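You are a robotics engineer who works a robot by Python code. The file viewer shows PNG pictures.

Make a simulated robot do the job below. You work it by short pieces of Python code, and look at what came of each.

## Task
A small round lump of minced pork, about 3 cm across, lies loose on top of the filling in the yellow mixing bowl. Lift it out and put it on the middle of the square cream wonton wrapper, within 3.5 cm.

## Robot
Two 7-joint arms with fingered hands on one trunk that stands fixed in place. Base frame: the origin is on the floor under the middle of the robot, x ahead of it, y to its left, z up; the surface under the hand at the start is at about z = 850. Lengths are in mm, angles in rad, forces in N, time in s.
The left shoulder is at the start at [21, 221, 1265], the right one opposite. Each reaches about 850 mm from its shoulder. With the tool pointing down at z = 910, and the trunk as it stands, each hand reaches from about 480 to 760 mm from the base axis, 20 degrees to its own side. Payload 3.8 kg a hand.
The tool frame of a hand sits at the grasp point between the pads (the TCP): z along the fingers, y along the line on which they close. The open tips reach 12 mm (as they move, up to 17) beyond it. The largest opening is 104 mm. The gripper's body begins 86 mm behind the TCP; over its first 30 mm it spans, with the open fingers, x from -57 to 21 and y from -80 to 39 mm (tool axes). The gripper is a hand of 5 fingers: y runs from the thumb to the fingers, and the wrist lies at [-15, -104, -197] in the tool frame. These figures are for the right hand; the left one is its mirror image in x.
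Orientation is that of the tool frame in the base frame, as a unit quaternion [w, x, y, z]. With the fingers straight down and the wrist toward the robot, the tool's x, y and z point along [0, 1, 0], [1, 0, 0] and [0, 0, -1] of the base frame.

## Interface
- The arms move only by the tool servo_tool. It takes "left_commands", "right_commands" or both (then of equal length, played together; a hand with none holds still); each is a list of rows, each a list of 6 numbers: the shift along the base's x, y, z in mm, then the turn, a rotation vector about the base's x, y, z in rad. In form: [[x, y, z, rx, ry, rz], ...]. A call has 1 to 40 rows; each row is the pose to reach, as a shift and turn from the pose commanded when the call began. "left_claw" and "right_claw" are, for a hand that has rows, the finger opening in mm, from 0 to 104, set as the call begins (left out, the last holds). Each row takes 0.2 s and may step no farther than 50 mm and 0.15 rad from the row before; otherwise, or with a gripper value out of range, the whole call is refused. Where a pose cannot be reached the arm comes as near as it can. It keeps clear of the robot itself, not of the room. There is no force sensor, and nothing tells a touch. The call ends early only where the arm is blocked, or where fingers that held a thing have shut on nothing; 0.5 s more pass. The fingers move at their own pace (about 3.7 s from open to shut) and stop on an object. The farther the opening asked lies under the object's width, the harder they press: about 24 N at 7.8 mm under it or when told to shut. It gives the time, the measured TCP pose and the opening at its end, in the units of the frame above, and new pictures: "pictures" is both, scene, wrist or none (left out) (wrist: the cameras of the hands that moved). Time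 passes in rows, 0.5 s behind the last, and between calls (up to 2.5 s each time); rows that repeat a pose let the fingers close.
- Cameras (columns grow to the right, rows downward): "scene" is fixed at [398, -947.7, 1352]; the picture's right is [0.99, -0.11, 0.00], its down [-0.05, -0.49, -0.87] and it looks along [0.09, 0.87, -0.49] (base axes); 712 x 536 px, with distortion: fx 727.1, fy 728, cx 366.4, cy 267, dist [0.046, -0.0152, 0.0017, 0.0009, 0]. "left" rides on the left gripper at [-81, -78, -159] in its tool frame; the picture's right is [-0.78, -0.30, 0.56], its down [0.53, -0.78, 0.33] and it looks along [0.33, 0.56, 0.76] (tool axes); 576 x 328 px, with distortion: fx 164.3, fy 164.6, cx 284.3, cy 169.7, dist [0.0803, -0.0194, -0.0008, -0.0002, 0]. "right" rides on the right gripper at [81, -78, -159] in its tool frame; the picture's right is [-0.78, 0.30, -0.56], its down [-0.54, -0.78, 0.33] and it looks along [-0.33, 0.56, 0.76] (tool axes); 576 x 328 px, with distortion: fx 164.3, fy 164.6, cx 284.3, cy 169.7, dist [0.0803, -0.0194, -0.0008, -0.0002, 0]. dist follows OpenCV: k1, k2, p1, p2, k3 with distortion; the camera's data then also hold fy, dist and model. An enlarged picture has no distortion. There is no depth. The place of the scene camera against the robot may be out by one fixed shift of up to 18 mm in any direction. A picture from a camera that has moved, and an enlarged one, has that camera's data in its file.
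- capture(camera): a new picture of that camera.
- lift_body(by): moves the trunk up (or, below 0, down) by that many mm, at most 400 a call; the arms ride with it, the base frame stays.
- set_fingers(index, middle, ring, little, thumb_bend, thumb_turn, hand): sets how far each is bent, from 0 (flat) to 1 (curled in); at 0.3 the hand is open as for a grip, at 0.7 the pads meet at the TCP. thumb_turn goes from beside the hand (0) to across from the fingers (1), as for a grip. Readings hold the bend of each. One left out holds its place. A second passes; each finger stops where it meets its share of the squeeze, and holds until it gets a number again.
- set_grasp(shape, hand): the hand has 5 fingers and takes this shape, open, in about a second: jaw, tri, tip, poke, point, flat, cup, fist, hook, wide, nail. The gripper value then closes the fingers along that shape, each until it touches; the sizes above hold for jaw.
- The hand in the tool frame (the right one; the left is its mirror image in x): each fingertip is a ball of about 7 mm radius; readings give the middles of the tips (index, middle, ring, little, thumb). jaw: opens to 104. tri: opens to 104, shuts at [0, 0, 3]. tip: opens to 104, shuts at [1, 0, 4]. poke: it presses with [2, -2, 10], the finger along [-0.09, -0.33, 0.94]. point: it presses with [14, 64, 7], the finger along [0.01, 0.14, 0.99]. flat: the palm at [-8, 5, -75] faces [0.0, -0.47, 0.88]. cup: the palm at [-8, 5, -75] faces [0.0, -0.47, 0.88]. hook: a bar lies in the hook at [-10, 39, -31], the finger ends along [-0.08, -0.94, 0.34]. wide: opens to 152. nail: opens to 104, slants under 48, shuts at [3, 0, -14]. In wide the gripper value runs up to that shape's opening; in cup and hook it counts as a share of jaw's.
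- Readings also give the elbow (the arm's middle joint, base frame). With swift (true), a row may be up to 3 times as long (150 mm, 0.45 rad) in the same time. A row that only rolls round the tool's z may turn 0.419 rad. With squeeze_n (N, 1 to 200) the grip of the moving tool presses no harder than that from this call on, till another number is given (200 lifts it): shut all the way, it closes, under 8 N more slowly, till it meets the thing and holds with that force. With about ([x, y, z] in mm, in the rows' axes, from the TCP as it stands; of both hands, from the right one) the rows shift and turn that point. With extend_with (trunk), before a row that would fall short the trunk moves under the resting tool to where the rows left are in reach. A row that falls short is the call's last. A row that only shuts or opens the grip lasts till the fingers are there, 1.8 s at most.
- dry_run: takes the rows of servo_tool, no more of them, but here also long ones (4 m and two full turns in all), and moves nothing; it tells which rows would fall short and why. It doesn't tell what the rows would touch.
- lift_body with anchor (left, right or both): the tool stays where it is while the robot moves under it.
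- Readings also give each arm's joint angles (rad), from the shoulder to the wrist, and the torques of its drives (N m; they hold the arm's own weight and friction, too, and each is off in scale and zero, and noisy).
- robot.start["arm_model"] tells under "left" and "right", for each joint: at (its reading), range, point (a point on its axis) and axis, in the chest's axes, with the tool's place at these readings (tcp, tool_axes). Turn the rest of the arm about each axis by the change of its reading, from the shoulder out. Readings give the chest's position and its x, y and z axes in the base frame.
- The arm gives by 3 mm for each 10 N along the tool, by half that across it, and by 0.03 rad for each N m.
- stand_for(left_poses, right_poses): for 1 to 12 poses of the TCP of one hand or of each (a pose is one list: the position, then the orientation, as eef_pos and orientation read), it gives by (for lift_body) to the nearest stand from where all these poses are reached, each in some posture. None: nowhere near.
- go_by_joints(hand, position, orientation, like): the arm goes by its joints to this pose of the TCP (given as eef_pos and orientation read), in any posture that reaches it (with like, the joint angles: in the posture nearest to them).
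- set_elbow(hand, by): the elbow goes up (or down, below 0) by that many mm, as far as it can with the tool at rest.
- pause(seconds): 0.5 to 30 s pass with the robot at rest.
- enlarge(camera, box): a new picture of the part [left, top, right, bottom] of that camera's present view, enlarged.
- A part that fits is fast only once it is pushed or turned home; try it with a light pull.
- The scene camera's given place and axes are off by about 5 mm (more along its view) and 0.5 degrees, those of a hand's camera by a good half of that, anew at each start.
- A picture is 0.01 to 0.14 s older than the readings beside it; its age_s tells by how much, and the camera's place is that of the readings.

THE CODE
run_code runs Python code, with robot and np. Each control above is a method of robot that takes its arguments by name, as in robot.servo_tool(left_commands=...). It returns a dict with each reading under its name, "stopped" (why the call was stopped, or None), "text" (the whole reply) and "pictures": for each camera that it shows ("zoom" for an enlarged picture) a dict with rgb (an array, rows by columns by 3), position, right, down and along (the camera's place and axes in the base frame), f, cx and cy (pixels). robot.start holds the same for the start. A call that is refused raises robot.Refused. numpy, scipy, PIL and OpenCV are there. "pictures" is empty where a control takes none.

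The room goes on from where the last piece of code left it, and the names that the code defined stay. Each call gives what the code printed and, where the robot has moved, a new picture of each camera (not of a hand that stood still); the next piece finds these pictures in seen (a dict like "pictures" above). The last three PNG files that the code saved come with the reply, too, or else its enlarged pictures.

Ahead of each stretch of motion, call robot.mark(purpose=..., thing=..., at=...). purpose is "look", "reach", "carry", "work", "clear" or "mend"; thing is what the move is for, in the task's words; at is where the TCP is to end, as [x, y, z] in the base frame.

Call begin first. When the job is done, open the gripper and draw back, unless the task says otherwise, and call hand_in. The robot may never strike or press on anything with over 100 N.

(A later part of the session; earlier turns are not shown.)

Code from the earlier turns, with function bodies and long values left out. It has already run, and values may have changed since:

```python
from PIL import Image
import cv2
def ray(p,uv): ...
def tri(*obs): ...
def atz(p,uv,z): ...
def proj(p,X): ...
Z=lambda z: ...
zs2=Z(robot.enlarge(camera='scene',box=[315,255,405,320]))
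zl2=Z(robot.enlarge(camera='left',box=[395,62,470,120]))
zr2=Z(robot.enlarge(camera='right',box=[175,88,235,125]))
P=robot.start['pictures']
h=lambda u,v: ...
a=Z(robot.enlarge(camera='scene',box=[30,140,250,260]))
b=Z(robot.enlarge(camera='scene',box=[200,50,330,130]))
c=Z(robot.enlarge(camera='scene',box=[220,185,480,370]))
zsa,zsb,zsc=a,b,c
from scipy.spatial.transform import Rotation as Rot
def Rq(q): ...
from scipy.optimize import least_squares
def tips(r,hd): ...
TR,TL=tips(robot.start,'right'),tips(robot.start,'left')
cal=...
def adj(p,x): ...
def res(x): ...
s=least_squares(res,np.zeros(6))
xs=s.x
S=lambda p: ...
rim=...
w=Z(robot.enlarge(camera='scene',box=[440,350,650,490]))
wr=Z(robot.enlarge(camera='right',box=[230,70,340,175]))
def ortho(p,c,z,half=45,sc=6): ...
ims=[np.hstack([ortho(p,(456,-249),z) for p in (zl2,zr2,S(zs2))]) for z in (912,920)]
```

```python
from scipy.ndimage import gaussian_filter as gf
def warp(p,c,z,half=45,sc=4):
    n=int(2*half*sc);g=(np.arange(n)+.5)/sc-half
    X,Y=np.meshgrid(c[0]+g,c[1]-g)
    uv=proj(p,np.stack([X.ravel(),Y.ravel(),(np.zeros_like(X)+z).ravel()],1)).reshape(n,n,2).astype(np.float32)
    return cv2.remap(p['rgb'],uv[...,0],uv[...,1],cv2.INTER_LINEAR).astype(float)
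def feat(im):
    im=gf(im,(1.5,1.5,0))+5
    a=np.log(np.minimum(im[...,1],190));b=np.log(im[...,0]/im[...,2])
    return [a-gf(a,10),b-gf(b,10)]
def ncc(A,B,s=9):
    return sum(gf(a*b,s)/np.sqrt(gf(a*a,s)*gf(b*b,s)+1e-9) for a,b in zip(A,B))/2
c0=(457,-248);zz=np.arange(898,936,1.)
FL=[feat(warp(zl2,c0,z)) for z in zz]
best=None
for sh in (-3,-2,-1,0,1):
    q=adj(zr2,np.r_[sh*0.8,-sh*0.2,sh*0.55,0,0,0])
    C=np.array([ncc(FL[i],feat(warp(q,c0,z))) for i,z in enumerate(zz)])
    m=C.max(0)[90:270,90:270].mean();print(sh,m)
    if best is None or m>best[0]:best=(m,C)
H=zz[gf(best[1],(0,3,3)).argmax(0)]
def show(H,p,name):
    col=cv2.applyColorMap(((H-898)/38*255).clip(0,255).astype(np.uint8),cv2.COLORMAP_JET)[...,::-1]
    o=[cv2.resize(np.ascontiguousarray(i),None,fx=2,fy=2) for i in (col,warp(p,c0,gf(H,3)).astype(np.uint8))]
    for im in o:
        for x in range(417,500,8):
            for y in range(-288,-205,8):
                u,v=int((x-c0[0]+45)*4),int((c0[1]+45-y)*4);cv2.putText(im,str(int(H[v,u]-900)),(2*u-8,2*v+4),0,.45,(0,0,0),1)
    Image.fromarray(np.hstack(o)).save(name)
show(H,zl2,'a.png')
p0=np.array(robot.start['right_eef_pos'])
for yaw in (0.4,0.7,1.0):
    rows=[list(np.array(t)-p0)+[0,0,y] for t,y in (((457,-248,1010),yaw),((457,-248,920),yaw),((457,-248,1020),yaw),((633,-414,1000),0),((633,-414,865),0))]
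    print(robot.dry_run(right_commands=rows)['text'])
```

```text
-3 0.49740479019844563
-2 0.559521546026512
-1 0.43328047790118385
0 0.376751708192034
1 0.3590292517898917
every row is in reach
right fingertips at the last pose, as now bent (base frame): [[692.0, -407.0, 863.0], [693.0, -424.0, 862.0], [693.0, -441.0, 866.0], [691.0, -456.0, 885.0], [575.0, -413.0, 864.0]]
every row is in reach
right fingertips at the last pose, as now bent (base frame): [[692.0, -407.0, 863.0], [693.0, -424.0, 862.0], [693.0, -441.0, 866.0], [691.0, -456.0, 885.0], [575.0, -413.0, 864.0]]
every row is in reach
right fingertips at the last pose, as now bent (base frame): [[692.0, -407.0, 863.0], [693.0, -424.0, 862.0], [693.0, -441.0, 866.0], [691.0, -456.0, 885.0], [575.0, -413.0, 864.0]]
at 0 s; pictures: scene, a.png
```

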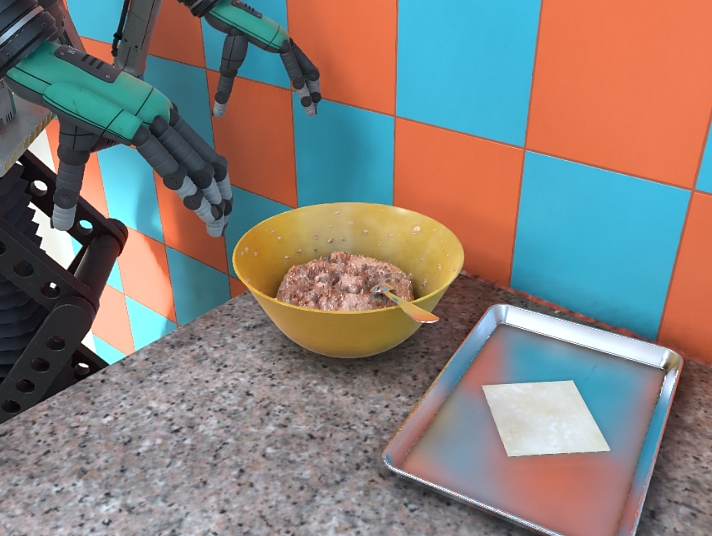

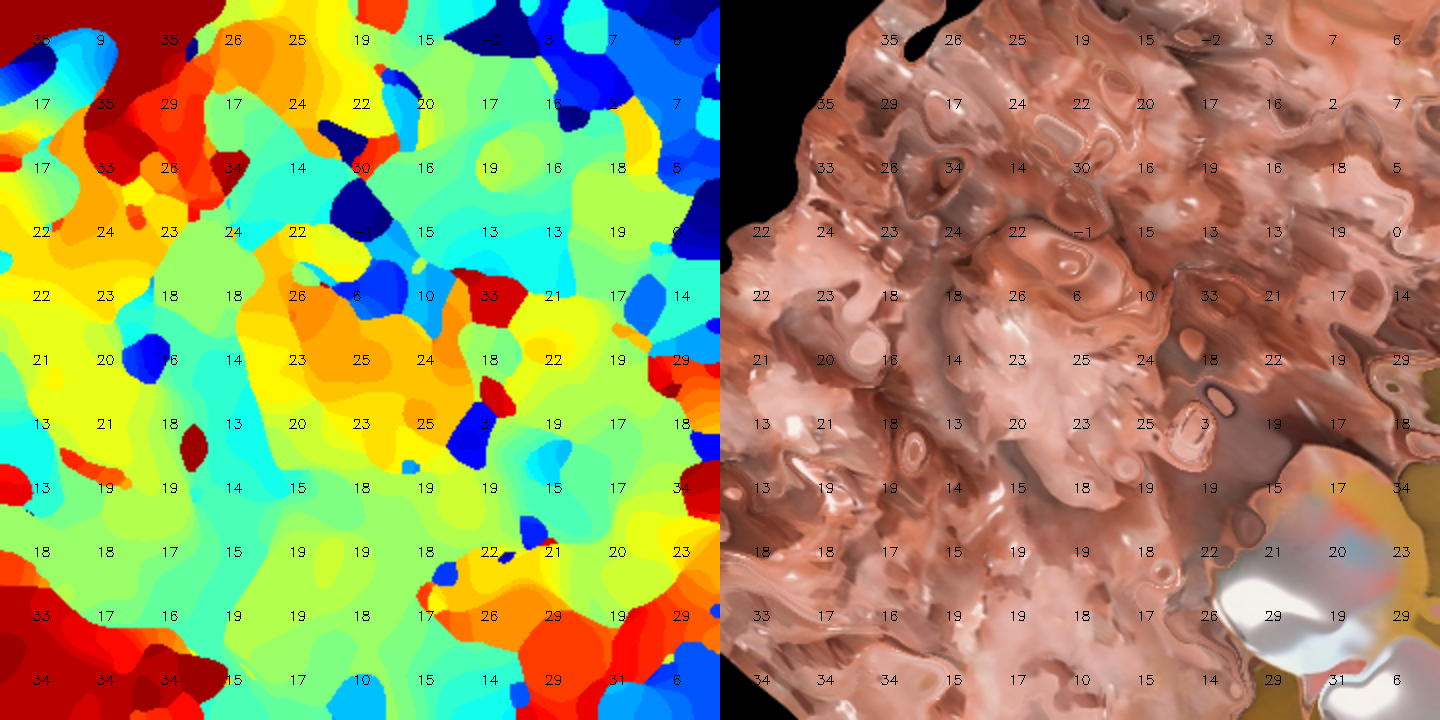

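```python
R0=Rq([0,2**-.5,2**-.5,0])
cmd={'p':np.array(robot.start['right_eef_pos'],float),'yaw':0.0}
def bez(C,t):
    C=[np.array(c,float) for c in C]
    while len(C)>1:C=[(1-t)*a+t*b for a,b in zip(C,C[1:])]
    return C[0]
def mkrows(ctrl,yaw,n):
    C=[cmd['p']]+list(ctrl);ts=np.linspace(0,1,300);B=np.array([bez(C,t) for t in ts])
    L=np.r_[0,np.cumsum(np.linalg.norm(np.diff(B,axis=0),axis=1))]+ts*1e-6
    rows=[]
    for i in range(1,n+1):
        u=i/n;s=3*u*u-2*u**3
        p=bez(C,np.interp(s*L[-1],L,ts))
        rows.append([float(v) for v in p-cmd['p']]+[0,0,float((yaw-cmd['yaw'])*s)])
    return rows
def rep(r):
    print({k:r[k] for k in r if k.startswith('right') or k in('stopped','time_s')});print(tips(r,'right').round(1))
def go(ctrl,yaw,n,**kw):
    r=robot.servo_tool(right_commands=mkrows(ctrl,yaw,n),**kw)
    cmd['p']=np.array(ctrl[-1],float);cmd['yaw']=yaw;rep(r);return r
YAW=0.87
robot.mark(purpose='reach',thing='lump of minced pork',at=[457,-248,925])
r=robot.set_grasp(shape='tri',hand='right');rep(r)
r=go([(440,-265,1075),(457,-248,975)],YAW,13,right_claw=48)
z1=Z(robot.enlarge(camera='right',box=[170,130,350,260]))
Image.fromarray(z1['rgb']).resize((1152,652),Image.LANCZOS).save('a.png')
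```

```text
{'stopped': None, 'time_s': 0.9, 'right_eef_pos': [277.9, -422.9, 1093.4], 'right_orientation': [0.0, 0.707, 0.707, 0.0], 'right_finger_gap': 102.3, 'right_shape': 'tri', 'right_bend': [0.31, 0.3, 0.92, 0.92, 0.3, 0.97], 'right_fingertips': [[8.1, 57.5, 2.2], [-8.9, 59.6, 3.7], [-25.3, -7.1, -49.9], [-36.0, -8.8, -54.7], [0.6, -59.9, 2.1]], 'right_joint angles': [-0.255, 0.564, 1.007, 2.459, 1.091, -1.857, -0.038], 'right_joint torques': [2.55, 7.91, 4.2, 2.32, 0.01, 0.55, 0.02], 'right_elbow': [-33.1, -397.7, 1034.6]}
[[ 335.4 -414.8 1091.2]
 [ 337.5 -431.8 1089.7]
 [ 270.8 -448.2 1143.3]
 [ 269.1 -458.9 1148.1]
 [ 218.  -422.3 1091.3]]
{'stopped': None, 'time_s': 3.9, 'right_eef_pos': [458.8, -246.1, 975.9], 'right_orientation': [0.0, 0.344, 0.939, -0.002], 'right_finger_gap': 48.5, 'right_shape': 'tri', 'right_bend': [0.51, 0.52, 0.95, 0.96, 0.51, 1.0], 'right_fingertips': [[8.8, 30.1, 4.0], [-8.7, 31.3, 3.9], [-25.0, -6.7, -55.0], [-36.7, -8.6, -61.8], [-0.4, -31.9, 3.0]], 'right_joint angles': [0.326, 0.89, -0.232, 1.904, 1.248, -1.286, -0.445], 'right_joint torques': [9.23, 6.71, 8.2, 3.45, 0.18, 0.53, 0.02], 'right_elbow': [103.5, -446.1, 1093.1], "right joints allow a turn about the tool's z of": [1.745, -2.793]}
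[[ 471.5 -217.5  971.8]
 [ 485.7 -227.8  971.9]
 [ 473.6 -267.2 1031. ]
 [ 481.3 -276.1 1037.8]
 [ 438.5 -270.7  973. ]]
at 4 s; pictures: scene, right, a.png
```

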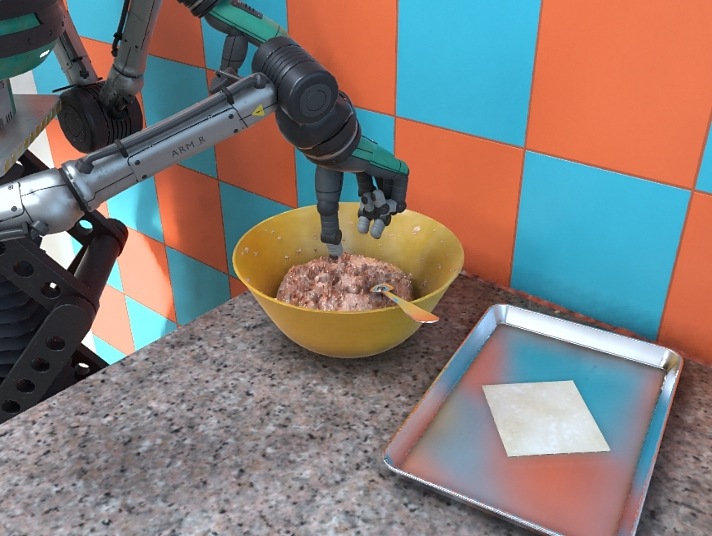

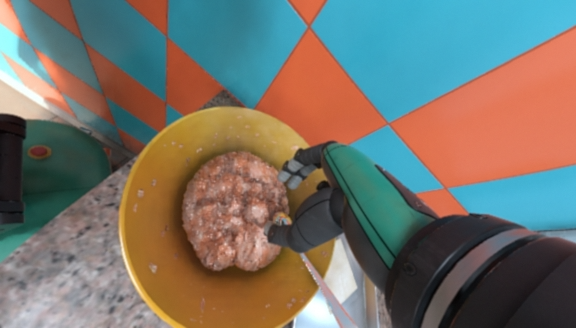

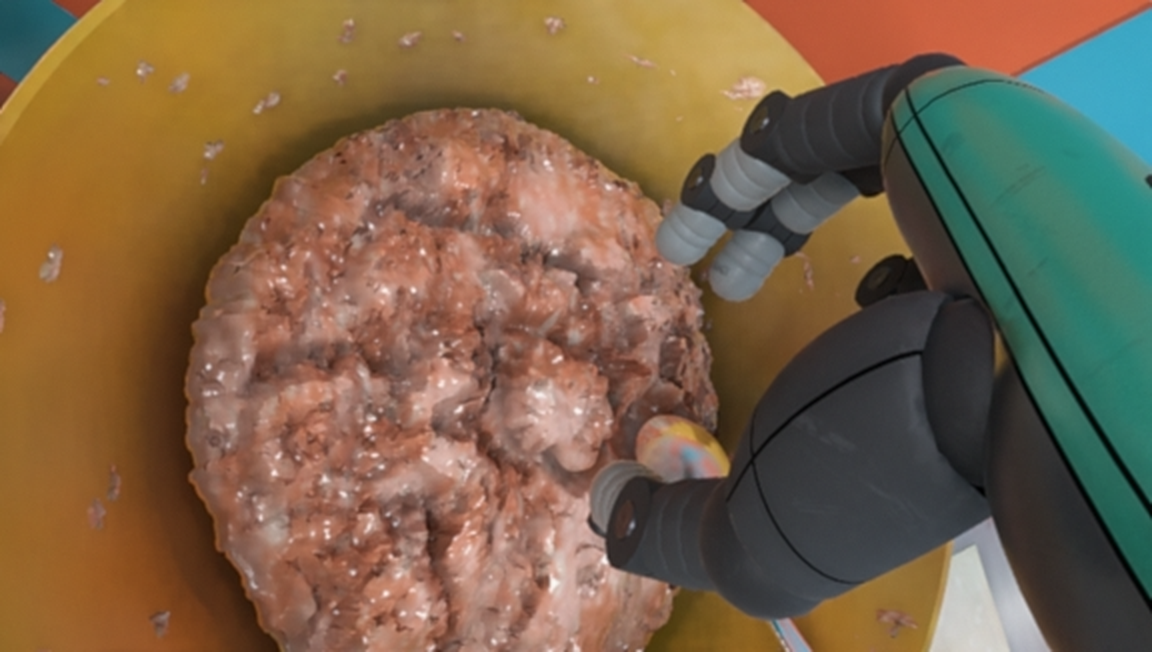

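```python
e=robot.enlarge(camera='right',box=[220,160,320,245]);z2=Z(e)
print({k:e[k] for k in e if k.startswith('right_')})
rr=e if 'right_eef_pos' in e else r
s2=S(Z(robot.enlarge(camera='scene',box=[300,200,420,310])))
l2=Z(robot.enlarge(camera='left',box=[375,20,490,120]))
def ov(p,pts,rad=7):
    im=cv2.resize(p['rgb'],None,fx=2,fy=2,interpolation=cv2.INTER_CUBIC)
    for X in pts:
        u=proj(p,X)[0]*2+.5;d=(np.array(X)-p['position'])@p['along']
        cv2.circle(im,tuple(int(round(a)) for a in u),int(2*rad*p['f']/d),(0,255,0),1)
    return im
T=tips(rr,'right')[[0,1,4]]
Image.fromarray(np.vstack([ov(z2,T),ov(l2,T)])).save('a.png');Image.fromarray(ov(s2,T)).save('b.png')
Image.fromarray(np.hstack([ortho(p,(456,-249),917) for p in (l2,z2,s2)])).save('c.png')
```

```text
{}
at 4 s; pictures: a.png, b.png, c.png
```

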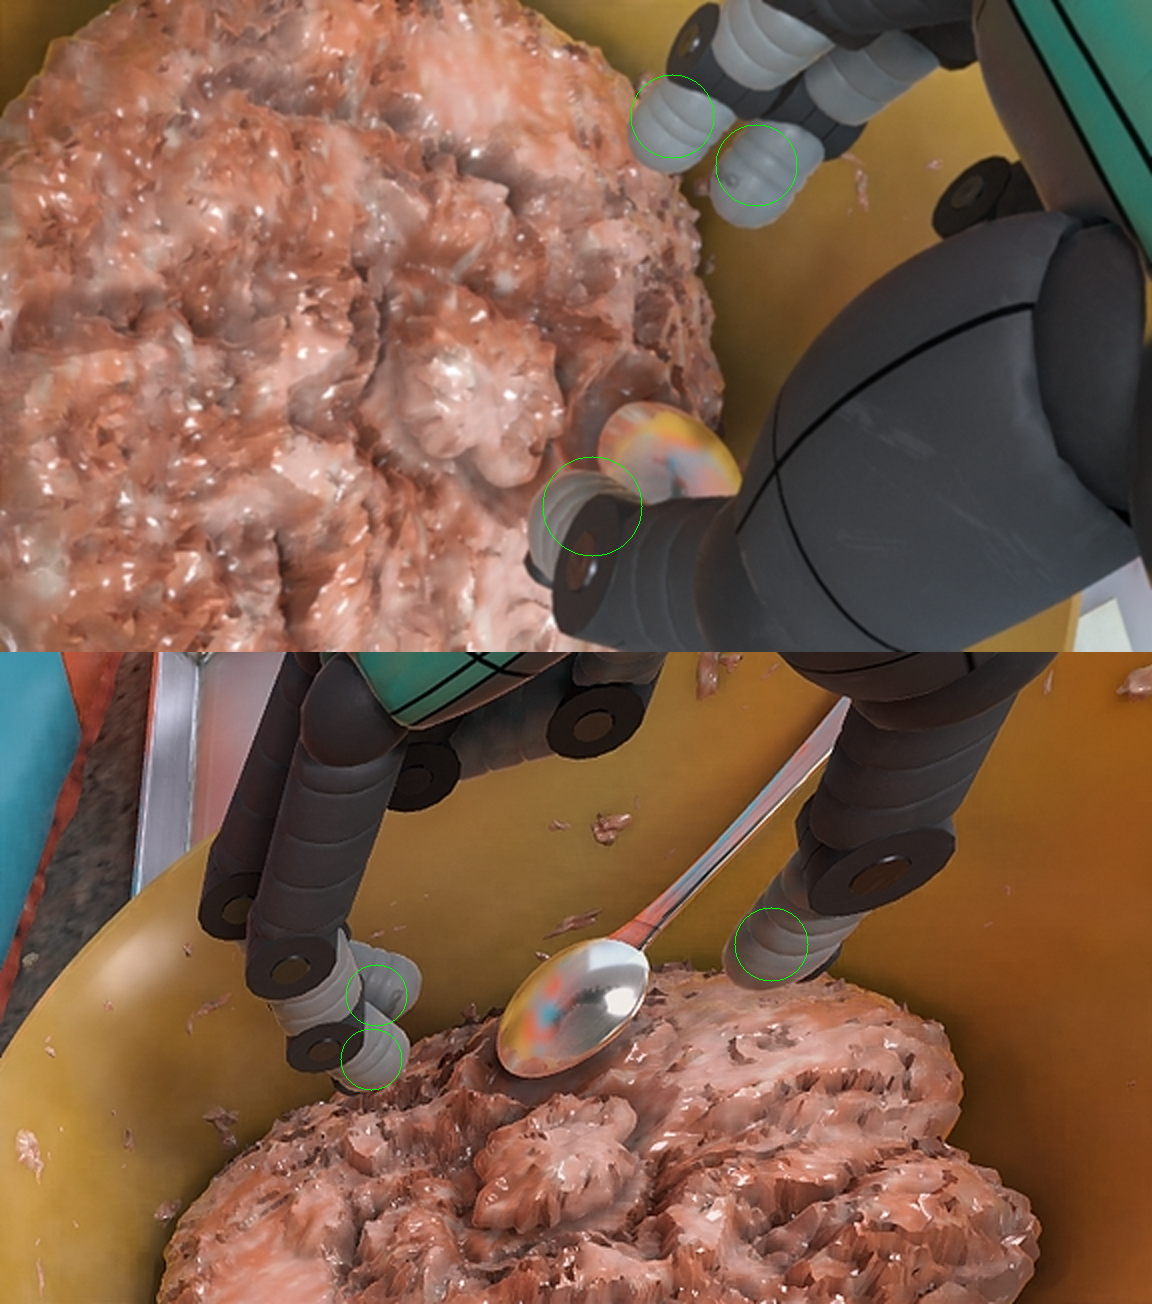

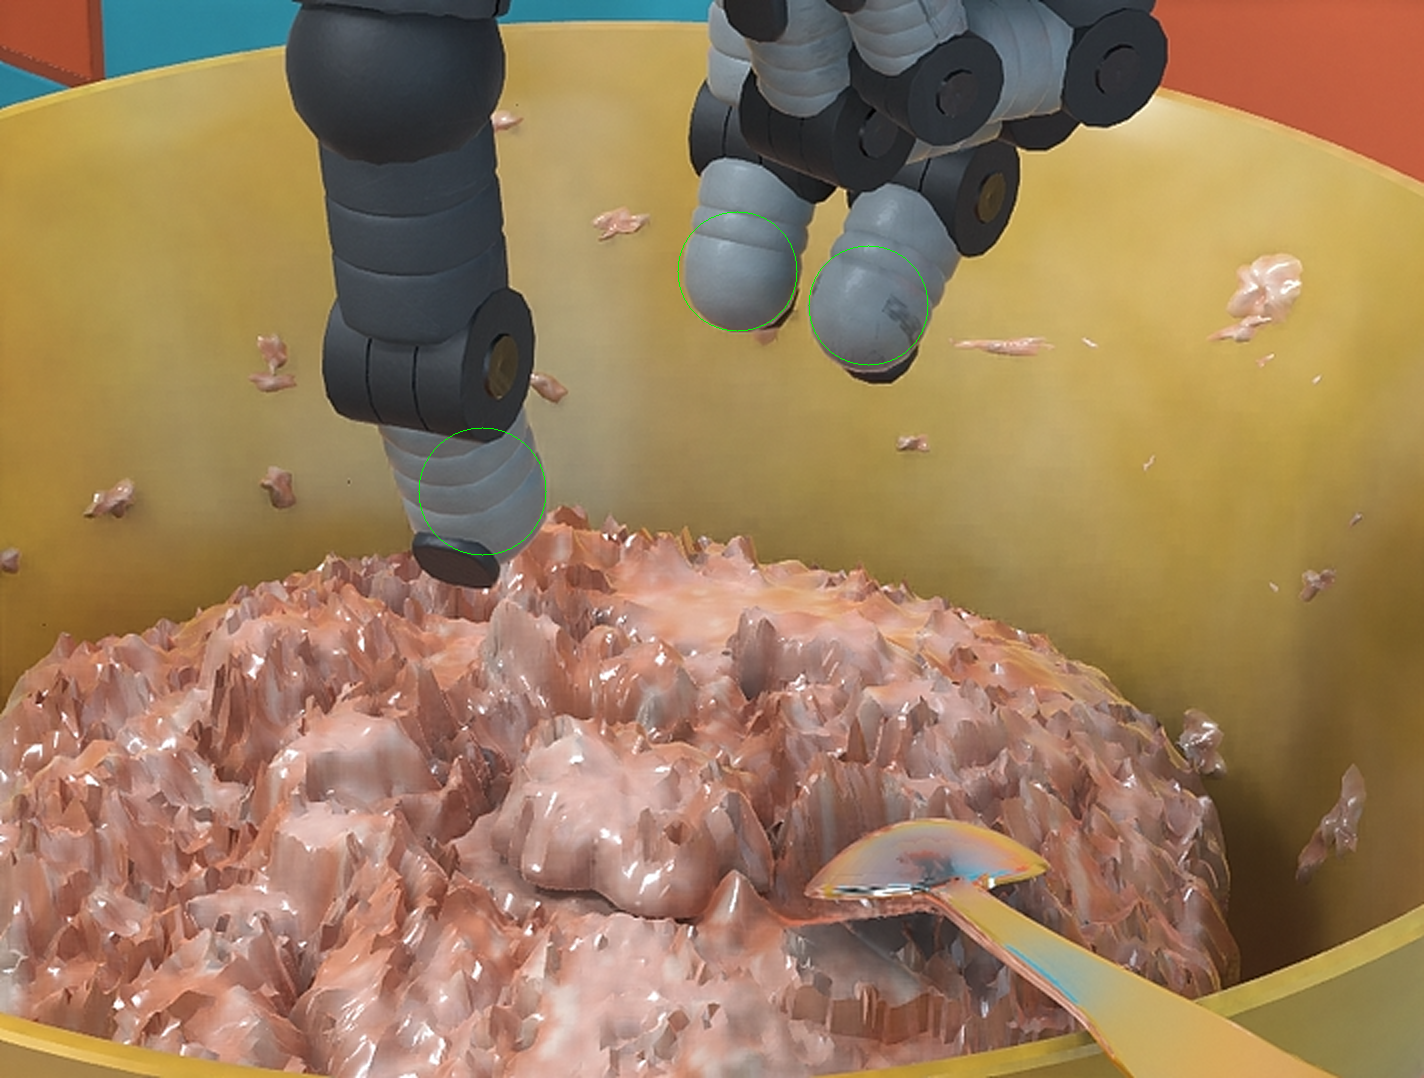

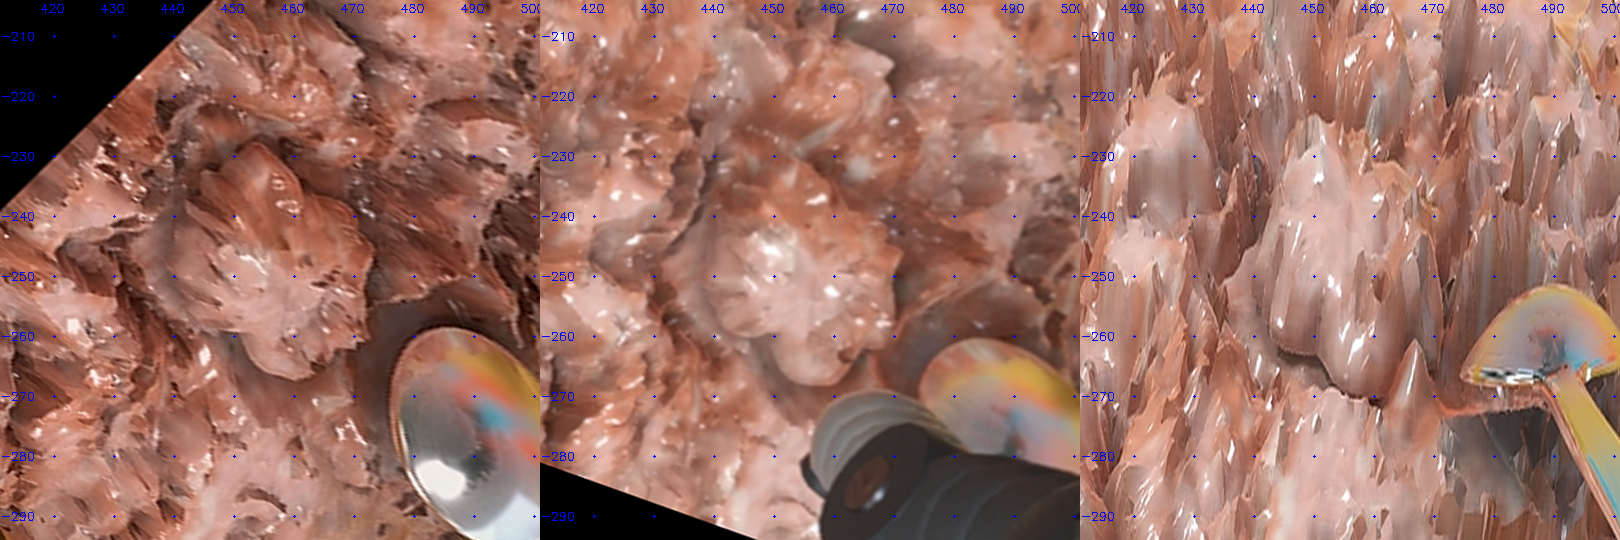

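```python
r=go([(455.8,-249.3,924.5)],YAW,7)
def look(r):
    global z2,s2,l2
    z2=Z(robot.enlarge(camera='right',box=[235,150,335,250]))
    s2=S(Z(robot.enlarge(camera='scene',box=[300,230,420,320])))
    l2=Z(robot.enlarge(camera='left',box=[385,55,480,130]))
    T=tips(r,'right')[[0,1,4]]
    Image.fromarray(np.vstack([ov(z2,T),ov(l2,T)])).save('a.png');Image.fromarray(ov(s2,T)).save('b.png')
look(r)
```

```text
{'stopped': None, 'time_s': 5.7, 'right_eef_pos': [457.4, -248.3, 926.6], 'right_orientation': [0.0, 0.344, 0.939, 0.0], 'right_finger_gap': 48.5, 'right_shape': 'tri', 'right_bend': [0.52, 0.52, 0.95, 0.96, 0.51, 1.0], 'right_fingertips': [[8.8, 30.1, 4.0], [-8.7, 31.3, 3.9], [-25.0, -6.7, -55.0], [-36.7, -8.6, -61.8], [-0.4, -31.9, 3.0]], 'right_joint angles': [0.25, 0.862, -0.26, 1.852, 1.206, -1.189, -0.51], 'right_joint torques': [8.48, 6.2, 6.26, 2.9, 0.08, 0.34, -0.03], 'right_elbow': [91.6, -436.0, 1078.1], "right joints allow a turn about the tool's z of": [2.443, -2.793]}
[[ 470.1 -219.6  922.6]
 [ 484.3 -230.   922.7]
 [ 472.2 -269.6  981.6]
 [ 479.9 -278.6  988.4]
 [ 437.1 -272.9  923.6]]
at 6 s; pictures: scene, right, a.png, b.png
```

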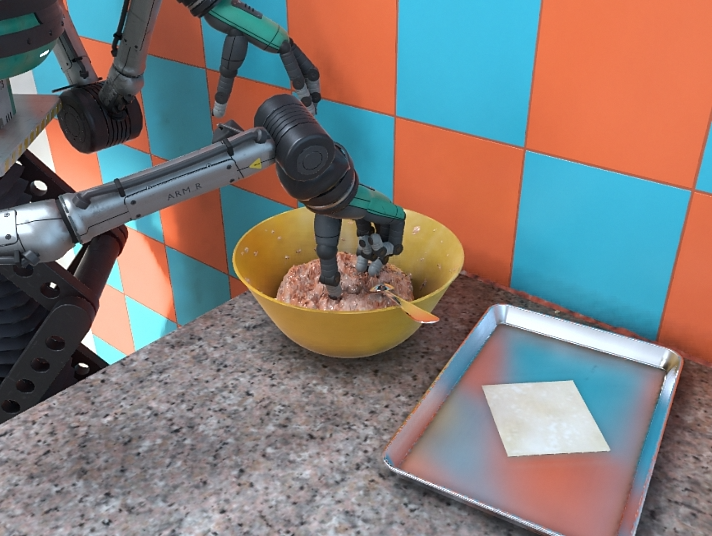

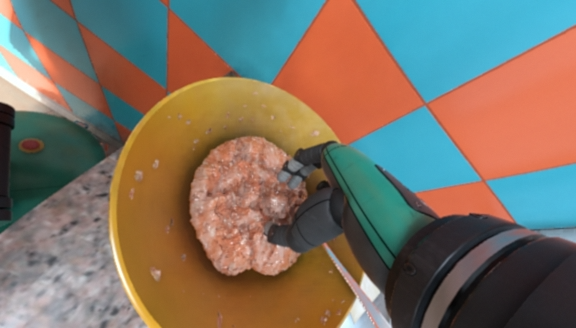

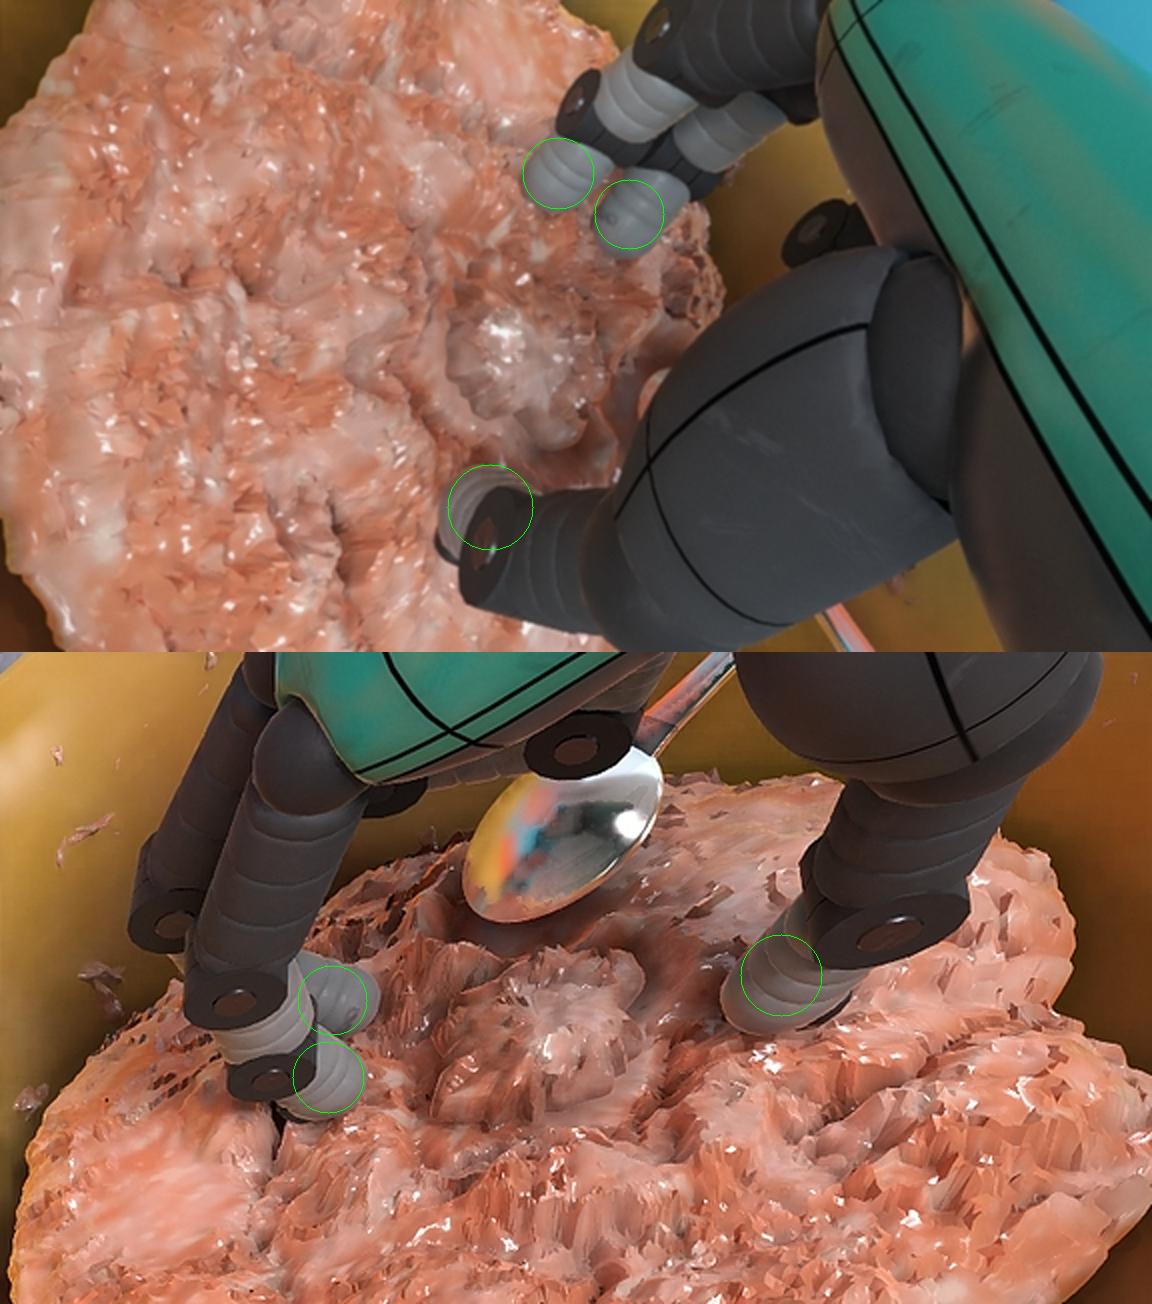

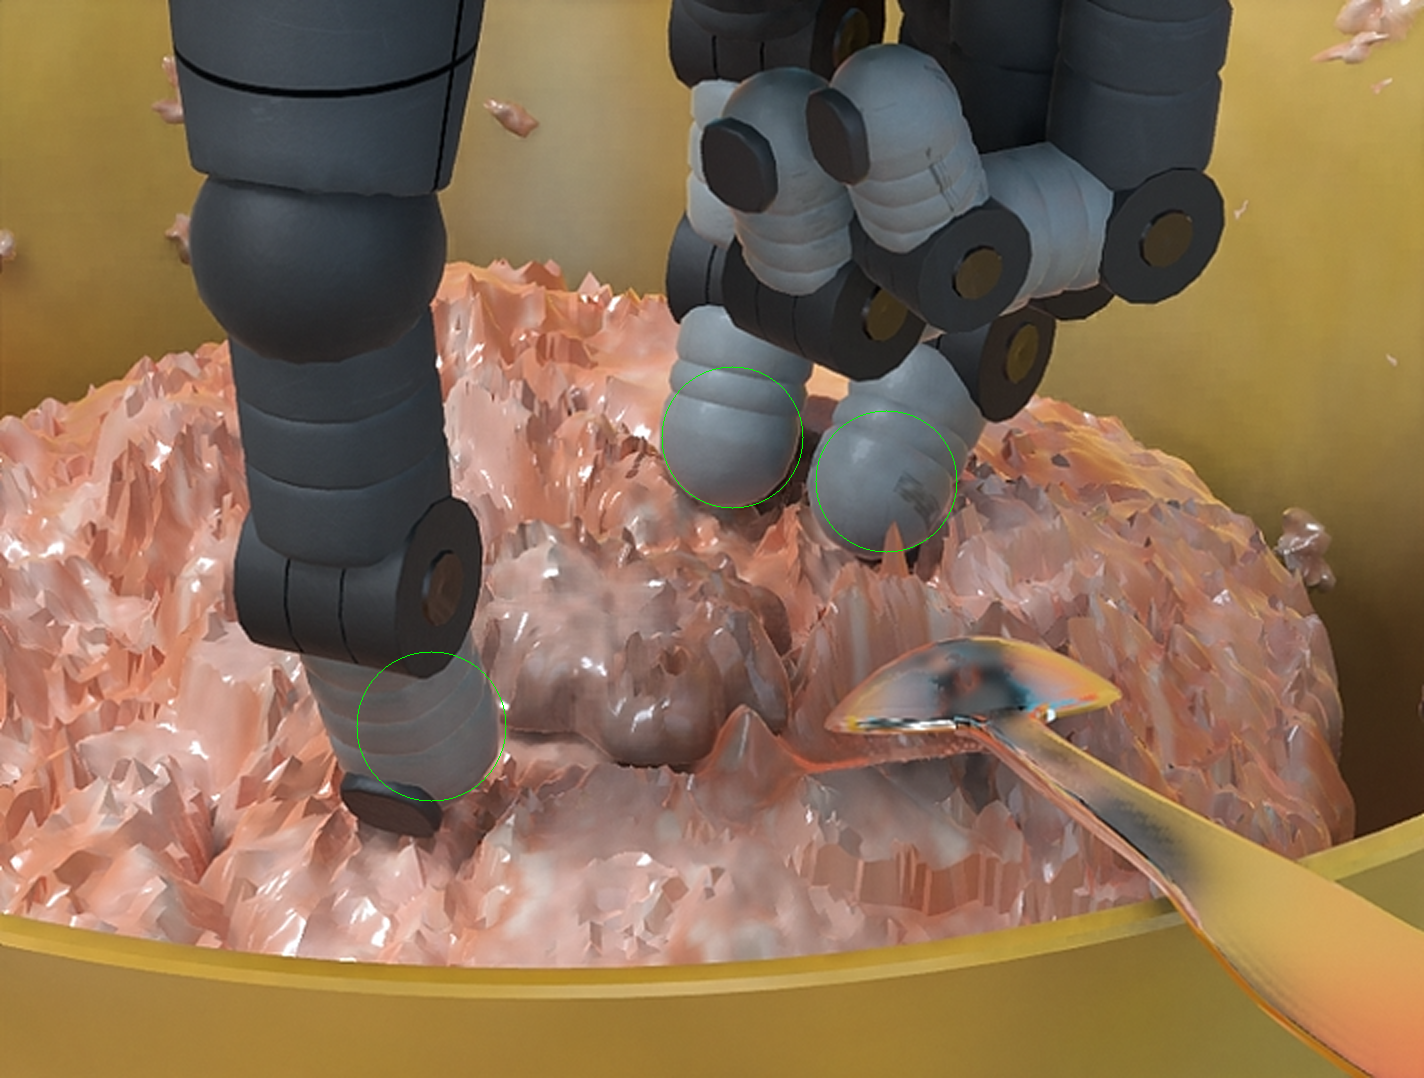

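```python
r=robot.servo_tool(right_commands=[[0,0,0,0,0,0]],right_claw=0,squeeze_n=5);rep(r);look(r)
```

```text
{'stopped': None, 'time_s': 8.4, 'right_eef_pos': [457.4, -248.8, 926.3], 'right_orientation': [0.001, 0.345, 0.938, -0.001], 'right_finger_gap': 10.8, 'right_shape': 'tri', 'right_bend': [0.65, 0.71, 0.98, 0.99, 0.63, 1.0], 'right_fingertips': [[7.7, 14.4, 3.2], [-8.3, 1.5, 4.0], [-24.5, -7.0, -59.3], [-36.3, -6.9, -66.5], [0.0, -15.7, 2.3]], 'right_joint angles': [0.25, 0.862, -0.26, 1.852, 1.204, -1.187, -0.51], 'right_joint torques': [8.29, 6.58, 6.41, 3.39, 0.26, 0.38, 0.0], 'right_elbow': [91.6, -436.0, 1078.1], "right joints allow a turn about the tool's z of": [2.443, -2.793]}
[[ 460.9 -232.9  923.1]
 [ 464.7 -253.   922.3]
 [ 471.5 -269.9  985.7]
 [ 480.5 -277.4  992.9]
 [ 447.2 -260.8  924. ]]
at 8 s; pictures: scene, right, a.png, b.png
```

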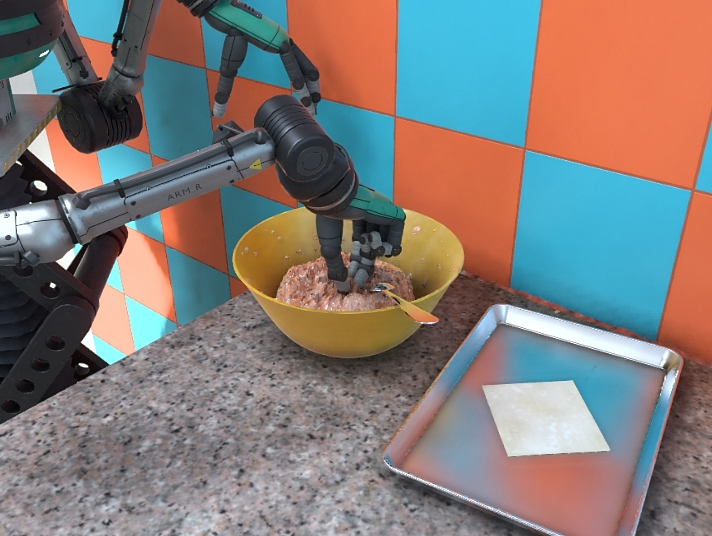

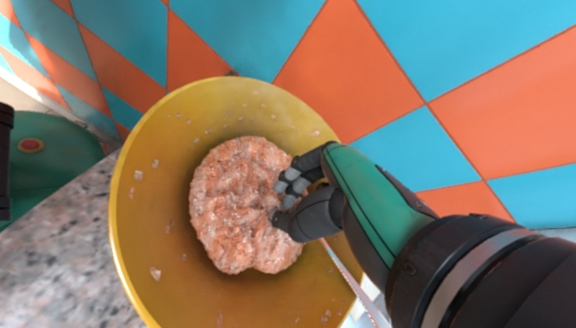

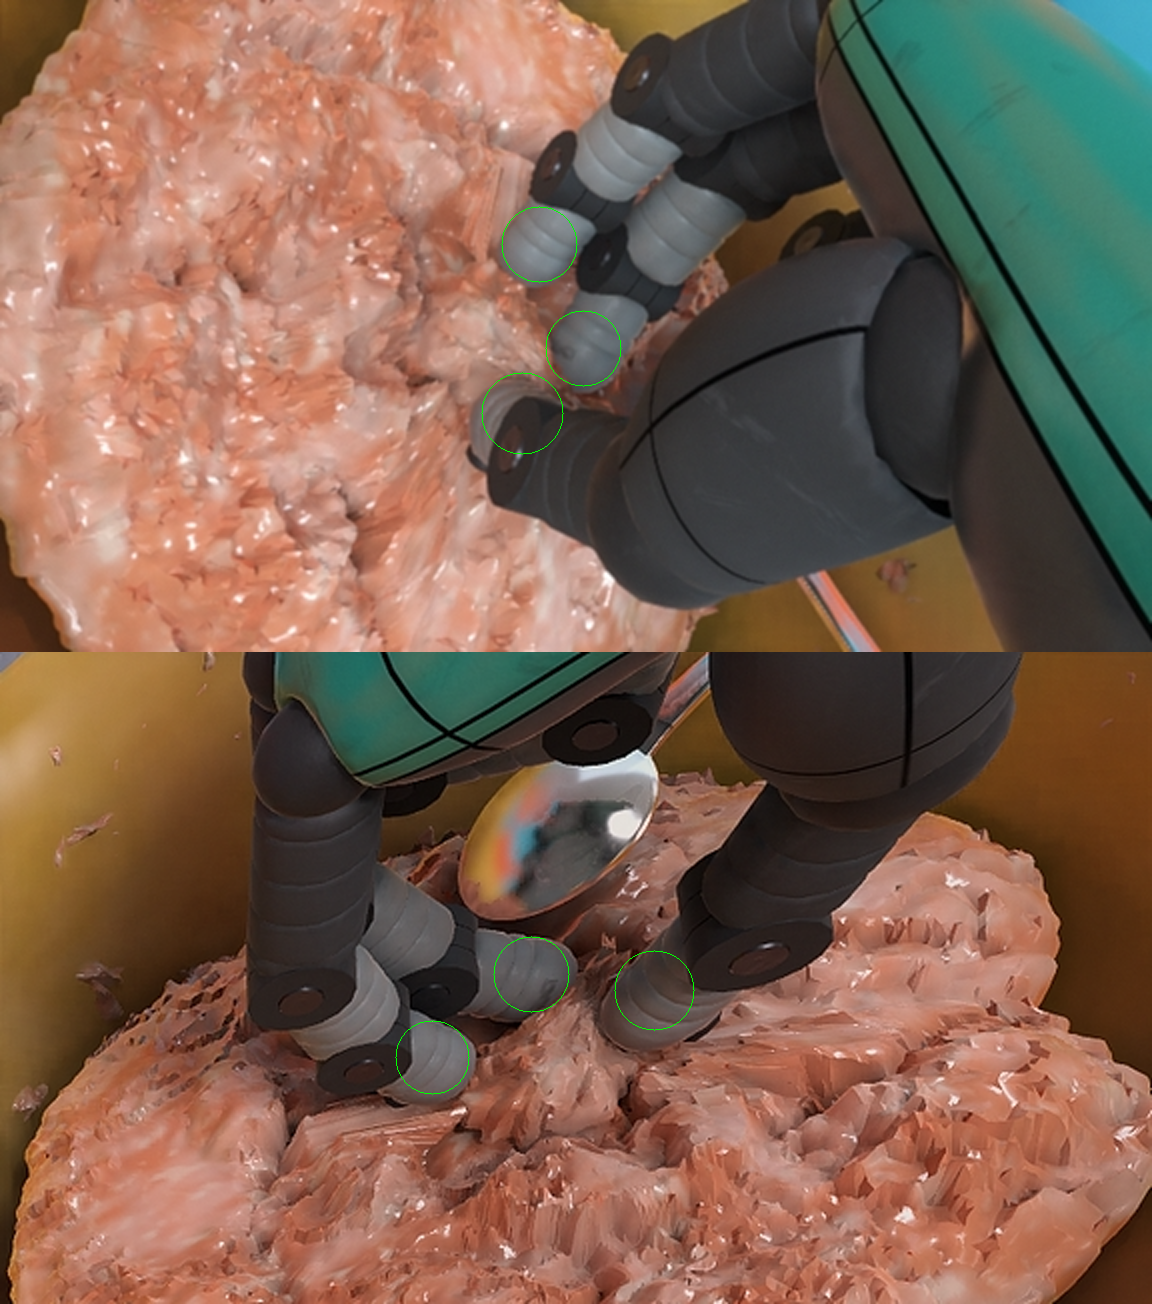

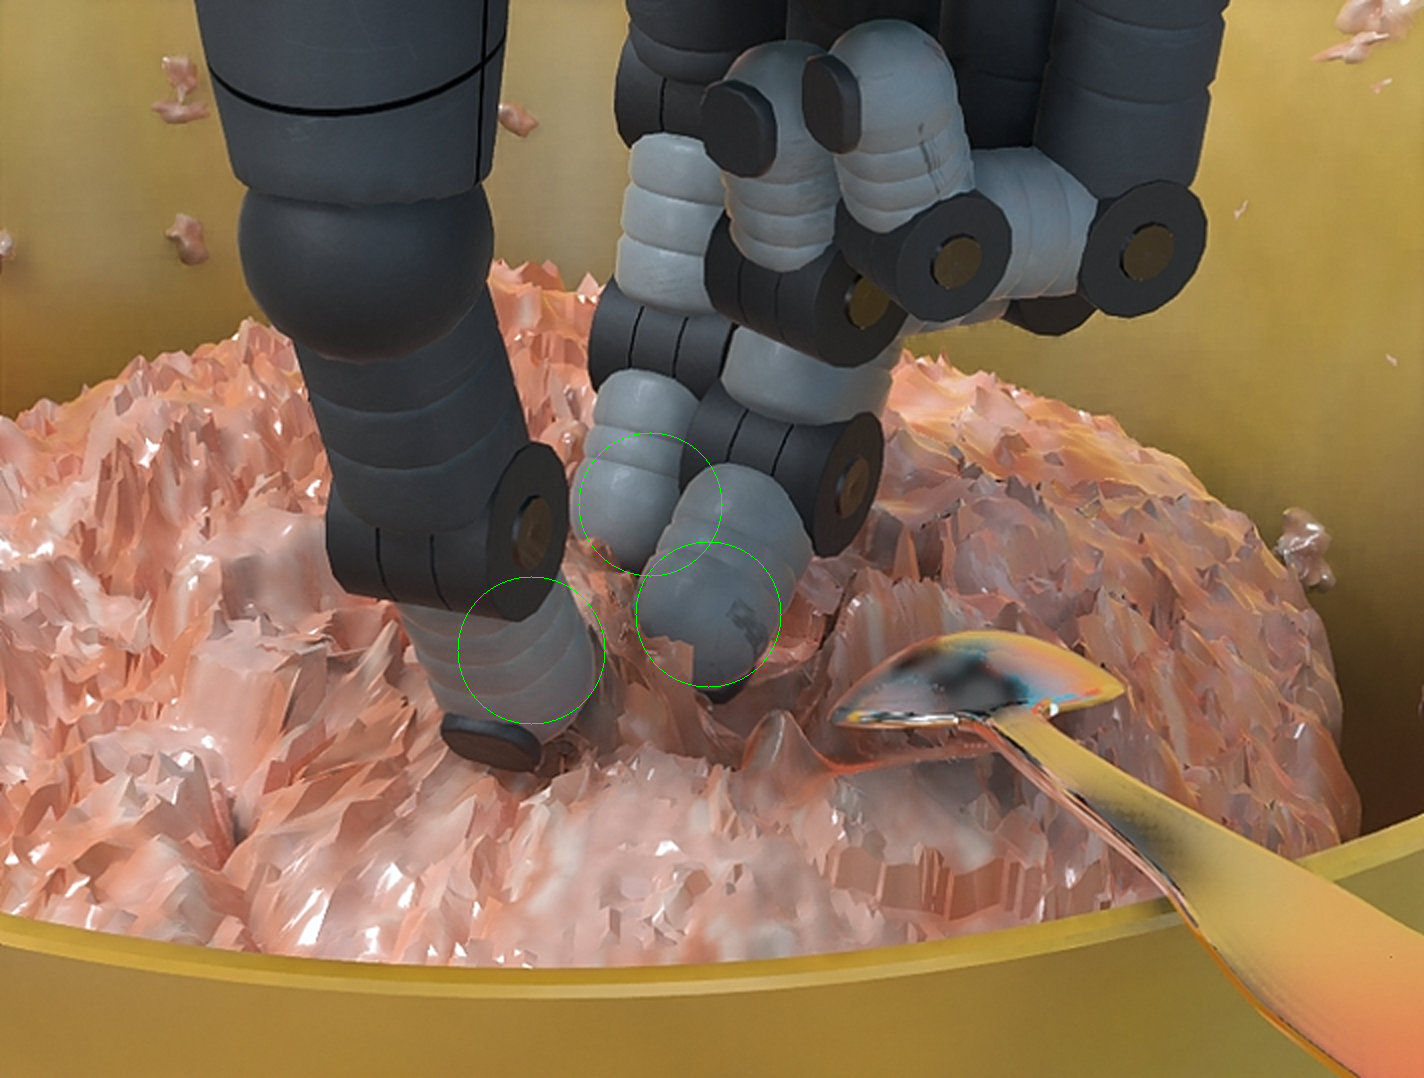

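```python
def sv(p,n): Image.fromarray(cv2.resize(p['rgb'],None,fx=2,fy=2,interpolation=cv2.INTER_CUBIC)).save(n)
a=Z(robot.enlarge(camera='right',box=[255,175,315,225]));b=Z(robot.enlarge(camera='left',box=[405,78,455,118]));c=S(Z(robot.enlarge(camera='scene',box=[315,255,405,320])))
sv(a,'a.png');sv(b,'b.png');sv(c,'c.png');print(r['text'])
```

```text
time_s: 8.4
left_eef_pos: [363.1, -25.9, 1053.3]
left_orientation: [0.0, 0.707, 0.707, 0.0]
left_finger_gap: 103.7
left_shape: jaw
left_bend: [0.3, 0.3, 0.3, 0.3, 0.3, 0.97]
left_fingertips: [[-5.9, 58.4, 3.3], [11.3, 58.7, 4.2], [27.4, 60.6, 0.0], [42.9, 56.5, -19.6], [0.4, -59.0, 2.1]]
left_joint angles: [0.29, -0.209, -0.75, 2.211, -0.461, -2.004, 0.469]
left_joint torques: [9.69, -6.85, 0.61, 7.78, -0.24, 0.88, -0.11]
left_elbow: [111.9, 141.3, 998.8]
right_eef_pos: [457.4, -248.8, 926.3]
right_orientation: [0.001, 0.345, 0.938, -0.001]
right_finger_gap: 10.8
right_shape: tri
right_bend: [0.65, 0.71, 0.98, 0.99, 0.63, 1.0]
right_fingertips: [[7.7, 14.4, 3.2], [-8.3, 1.5, 4.0], [-24.5, -7.0, -59.3], [-36.3, -6.9, -66.5], [0.0, -15.7, 2.3]]
right_joint angles: [0.25, 0.862, -0.26, 1.852, 1.204, -1.187, -0.51]
right_joint torques: [8.29, 6.58, 6.41, 3.39, 0.26, 0.38, 0.0]
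right_elbow: [91.6, -436.0, 1078.1]
right joints allow a turn about the tool's z of: [2.443, -2.793]
trunk travel left (down, up): [-337.0, 119.0]
chest position: [-19.0, 0.1, 1266.5]
chest axes: [[0.9993, -0.0001, -0.0386], [0.0001, 1.0, 0.0002], [0.0386, -0.0002, 0.9993]]
at 8 s; pictures: a.png, b.png, c.png
```

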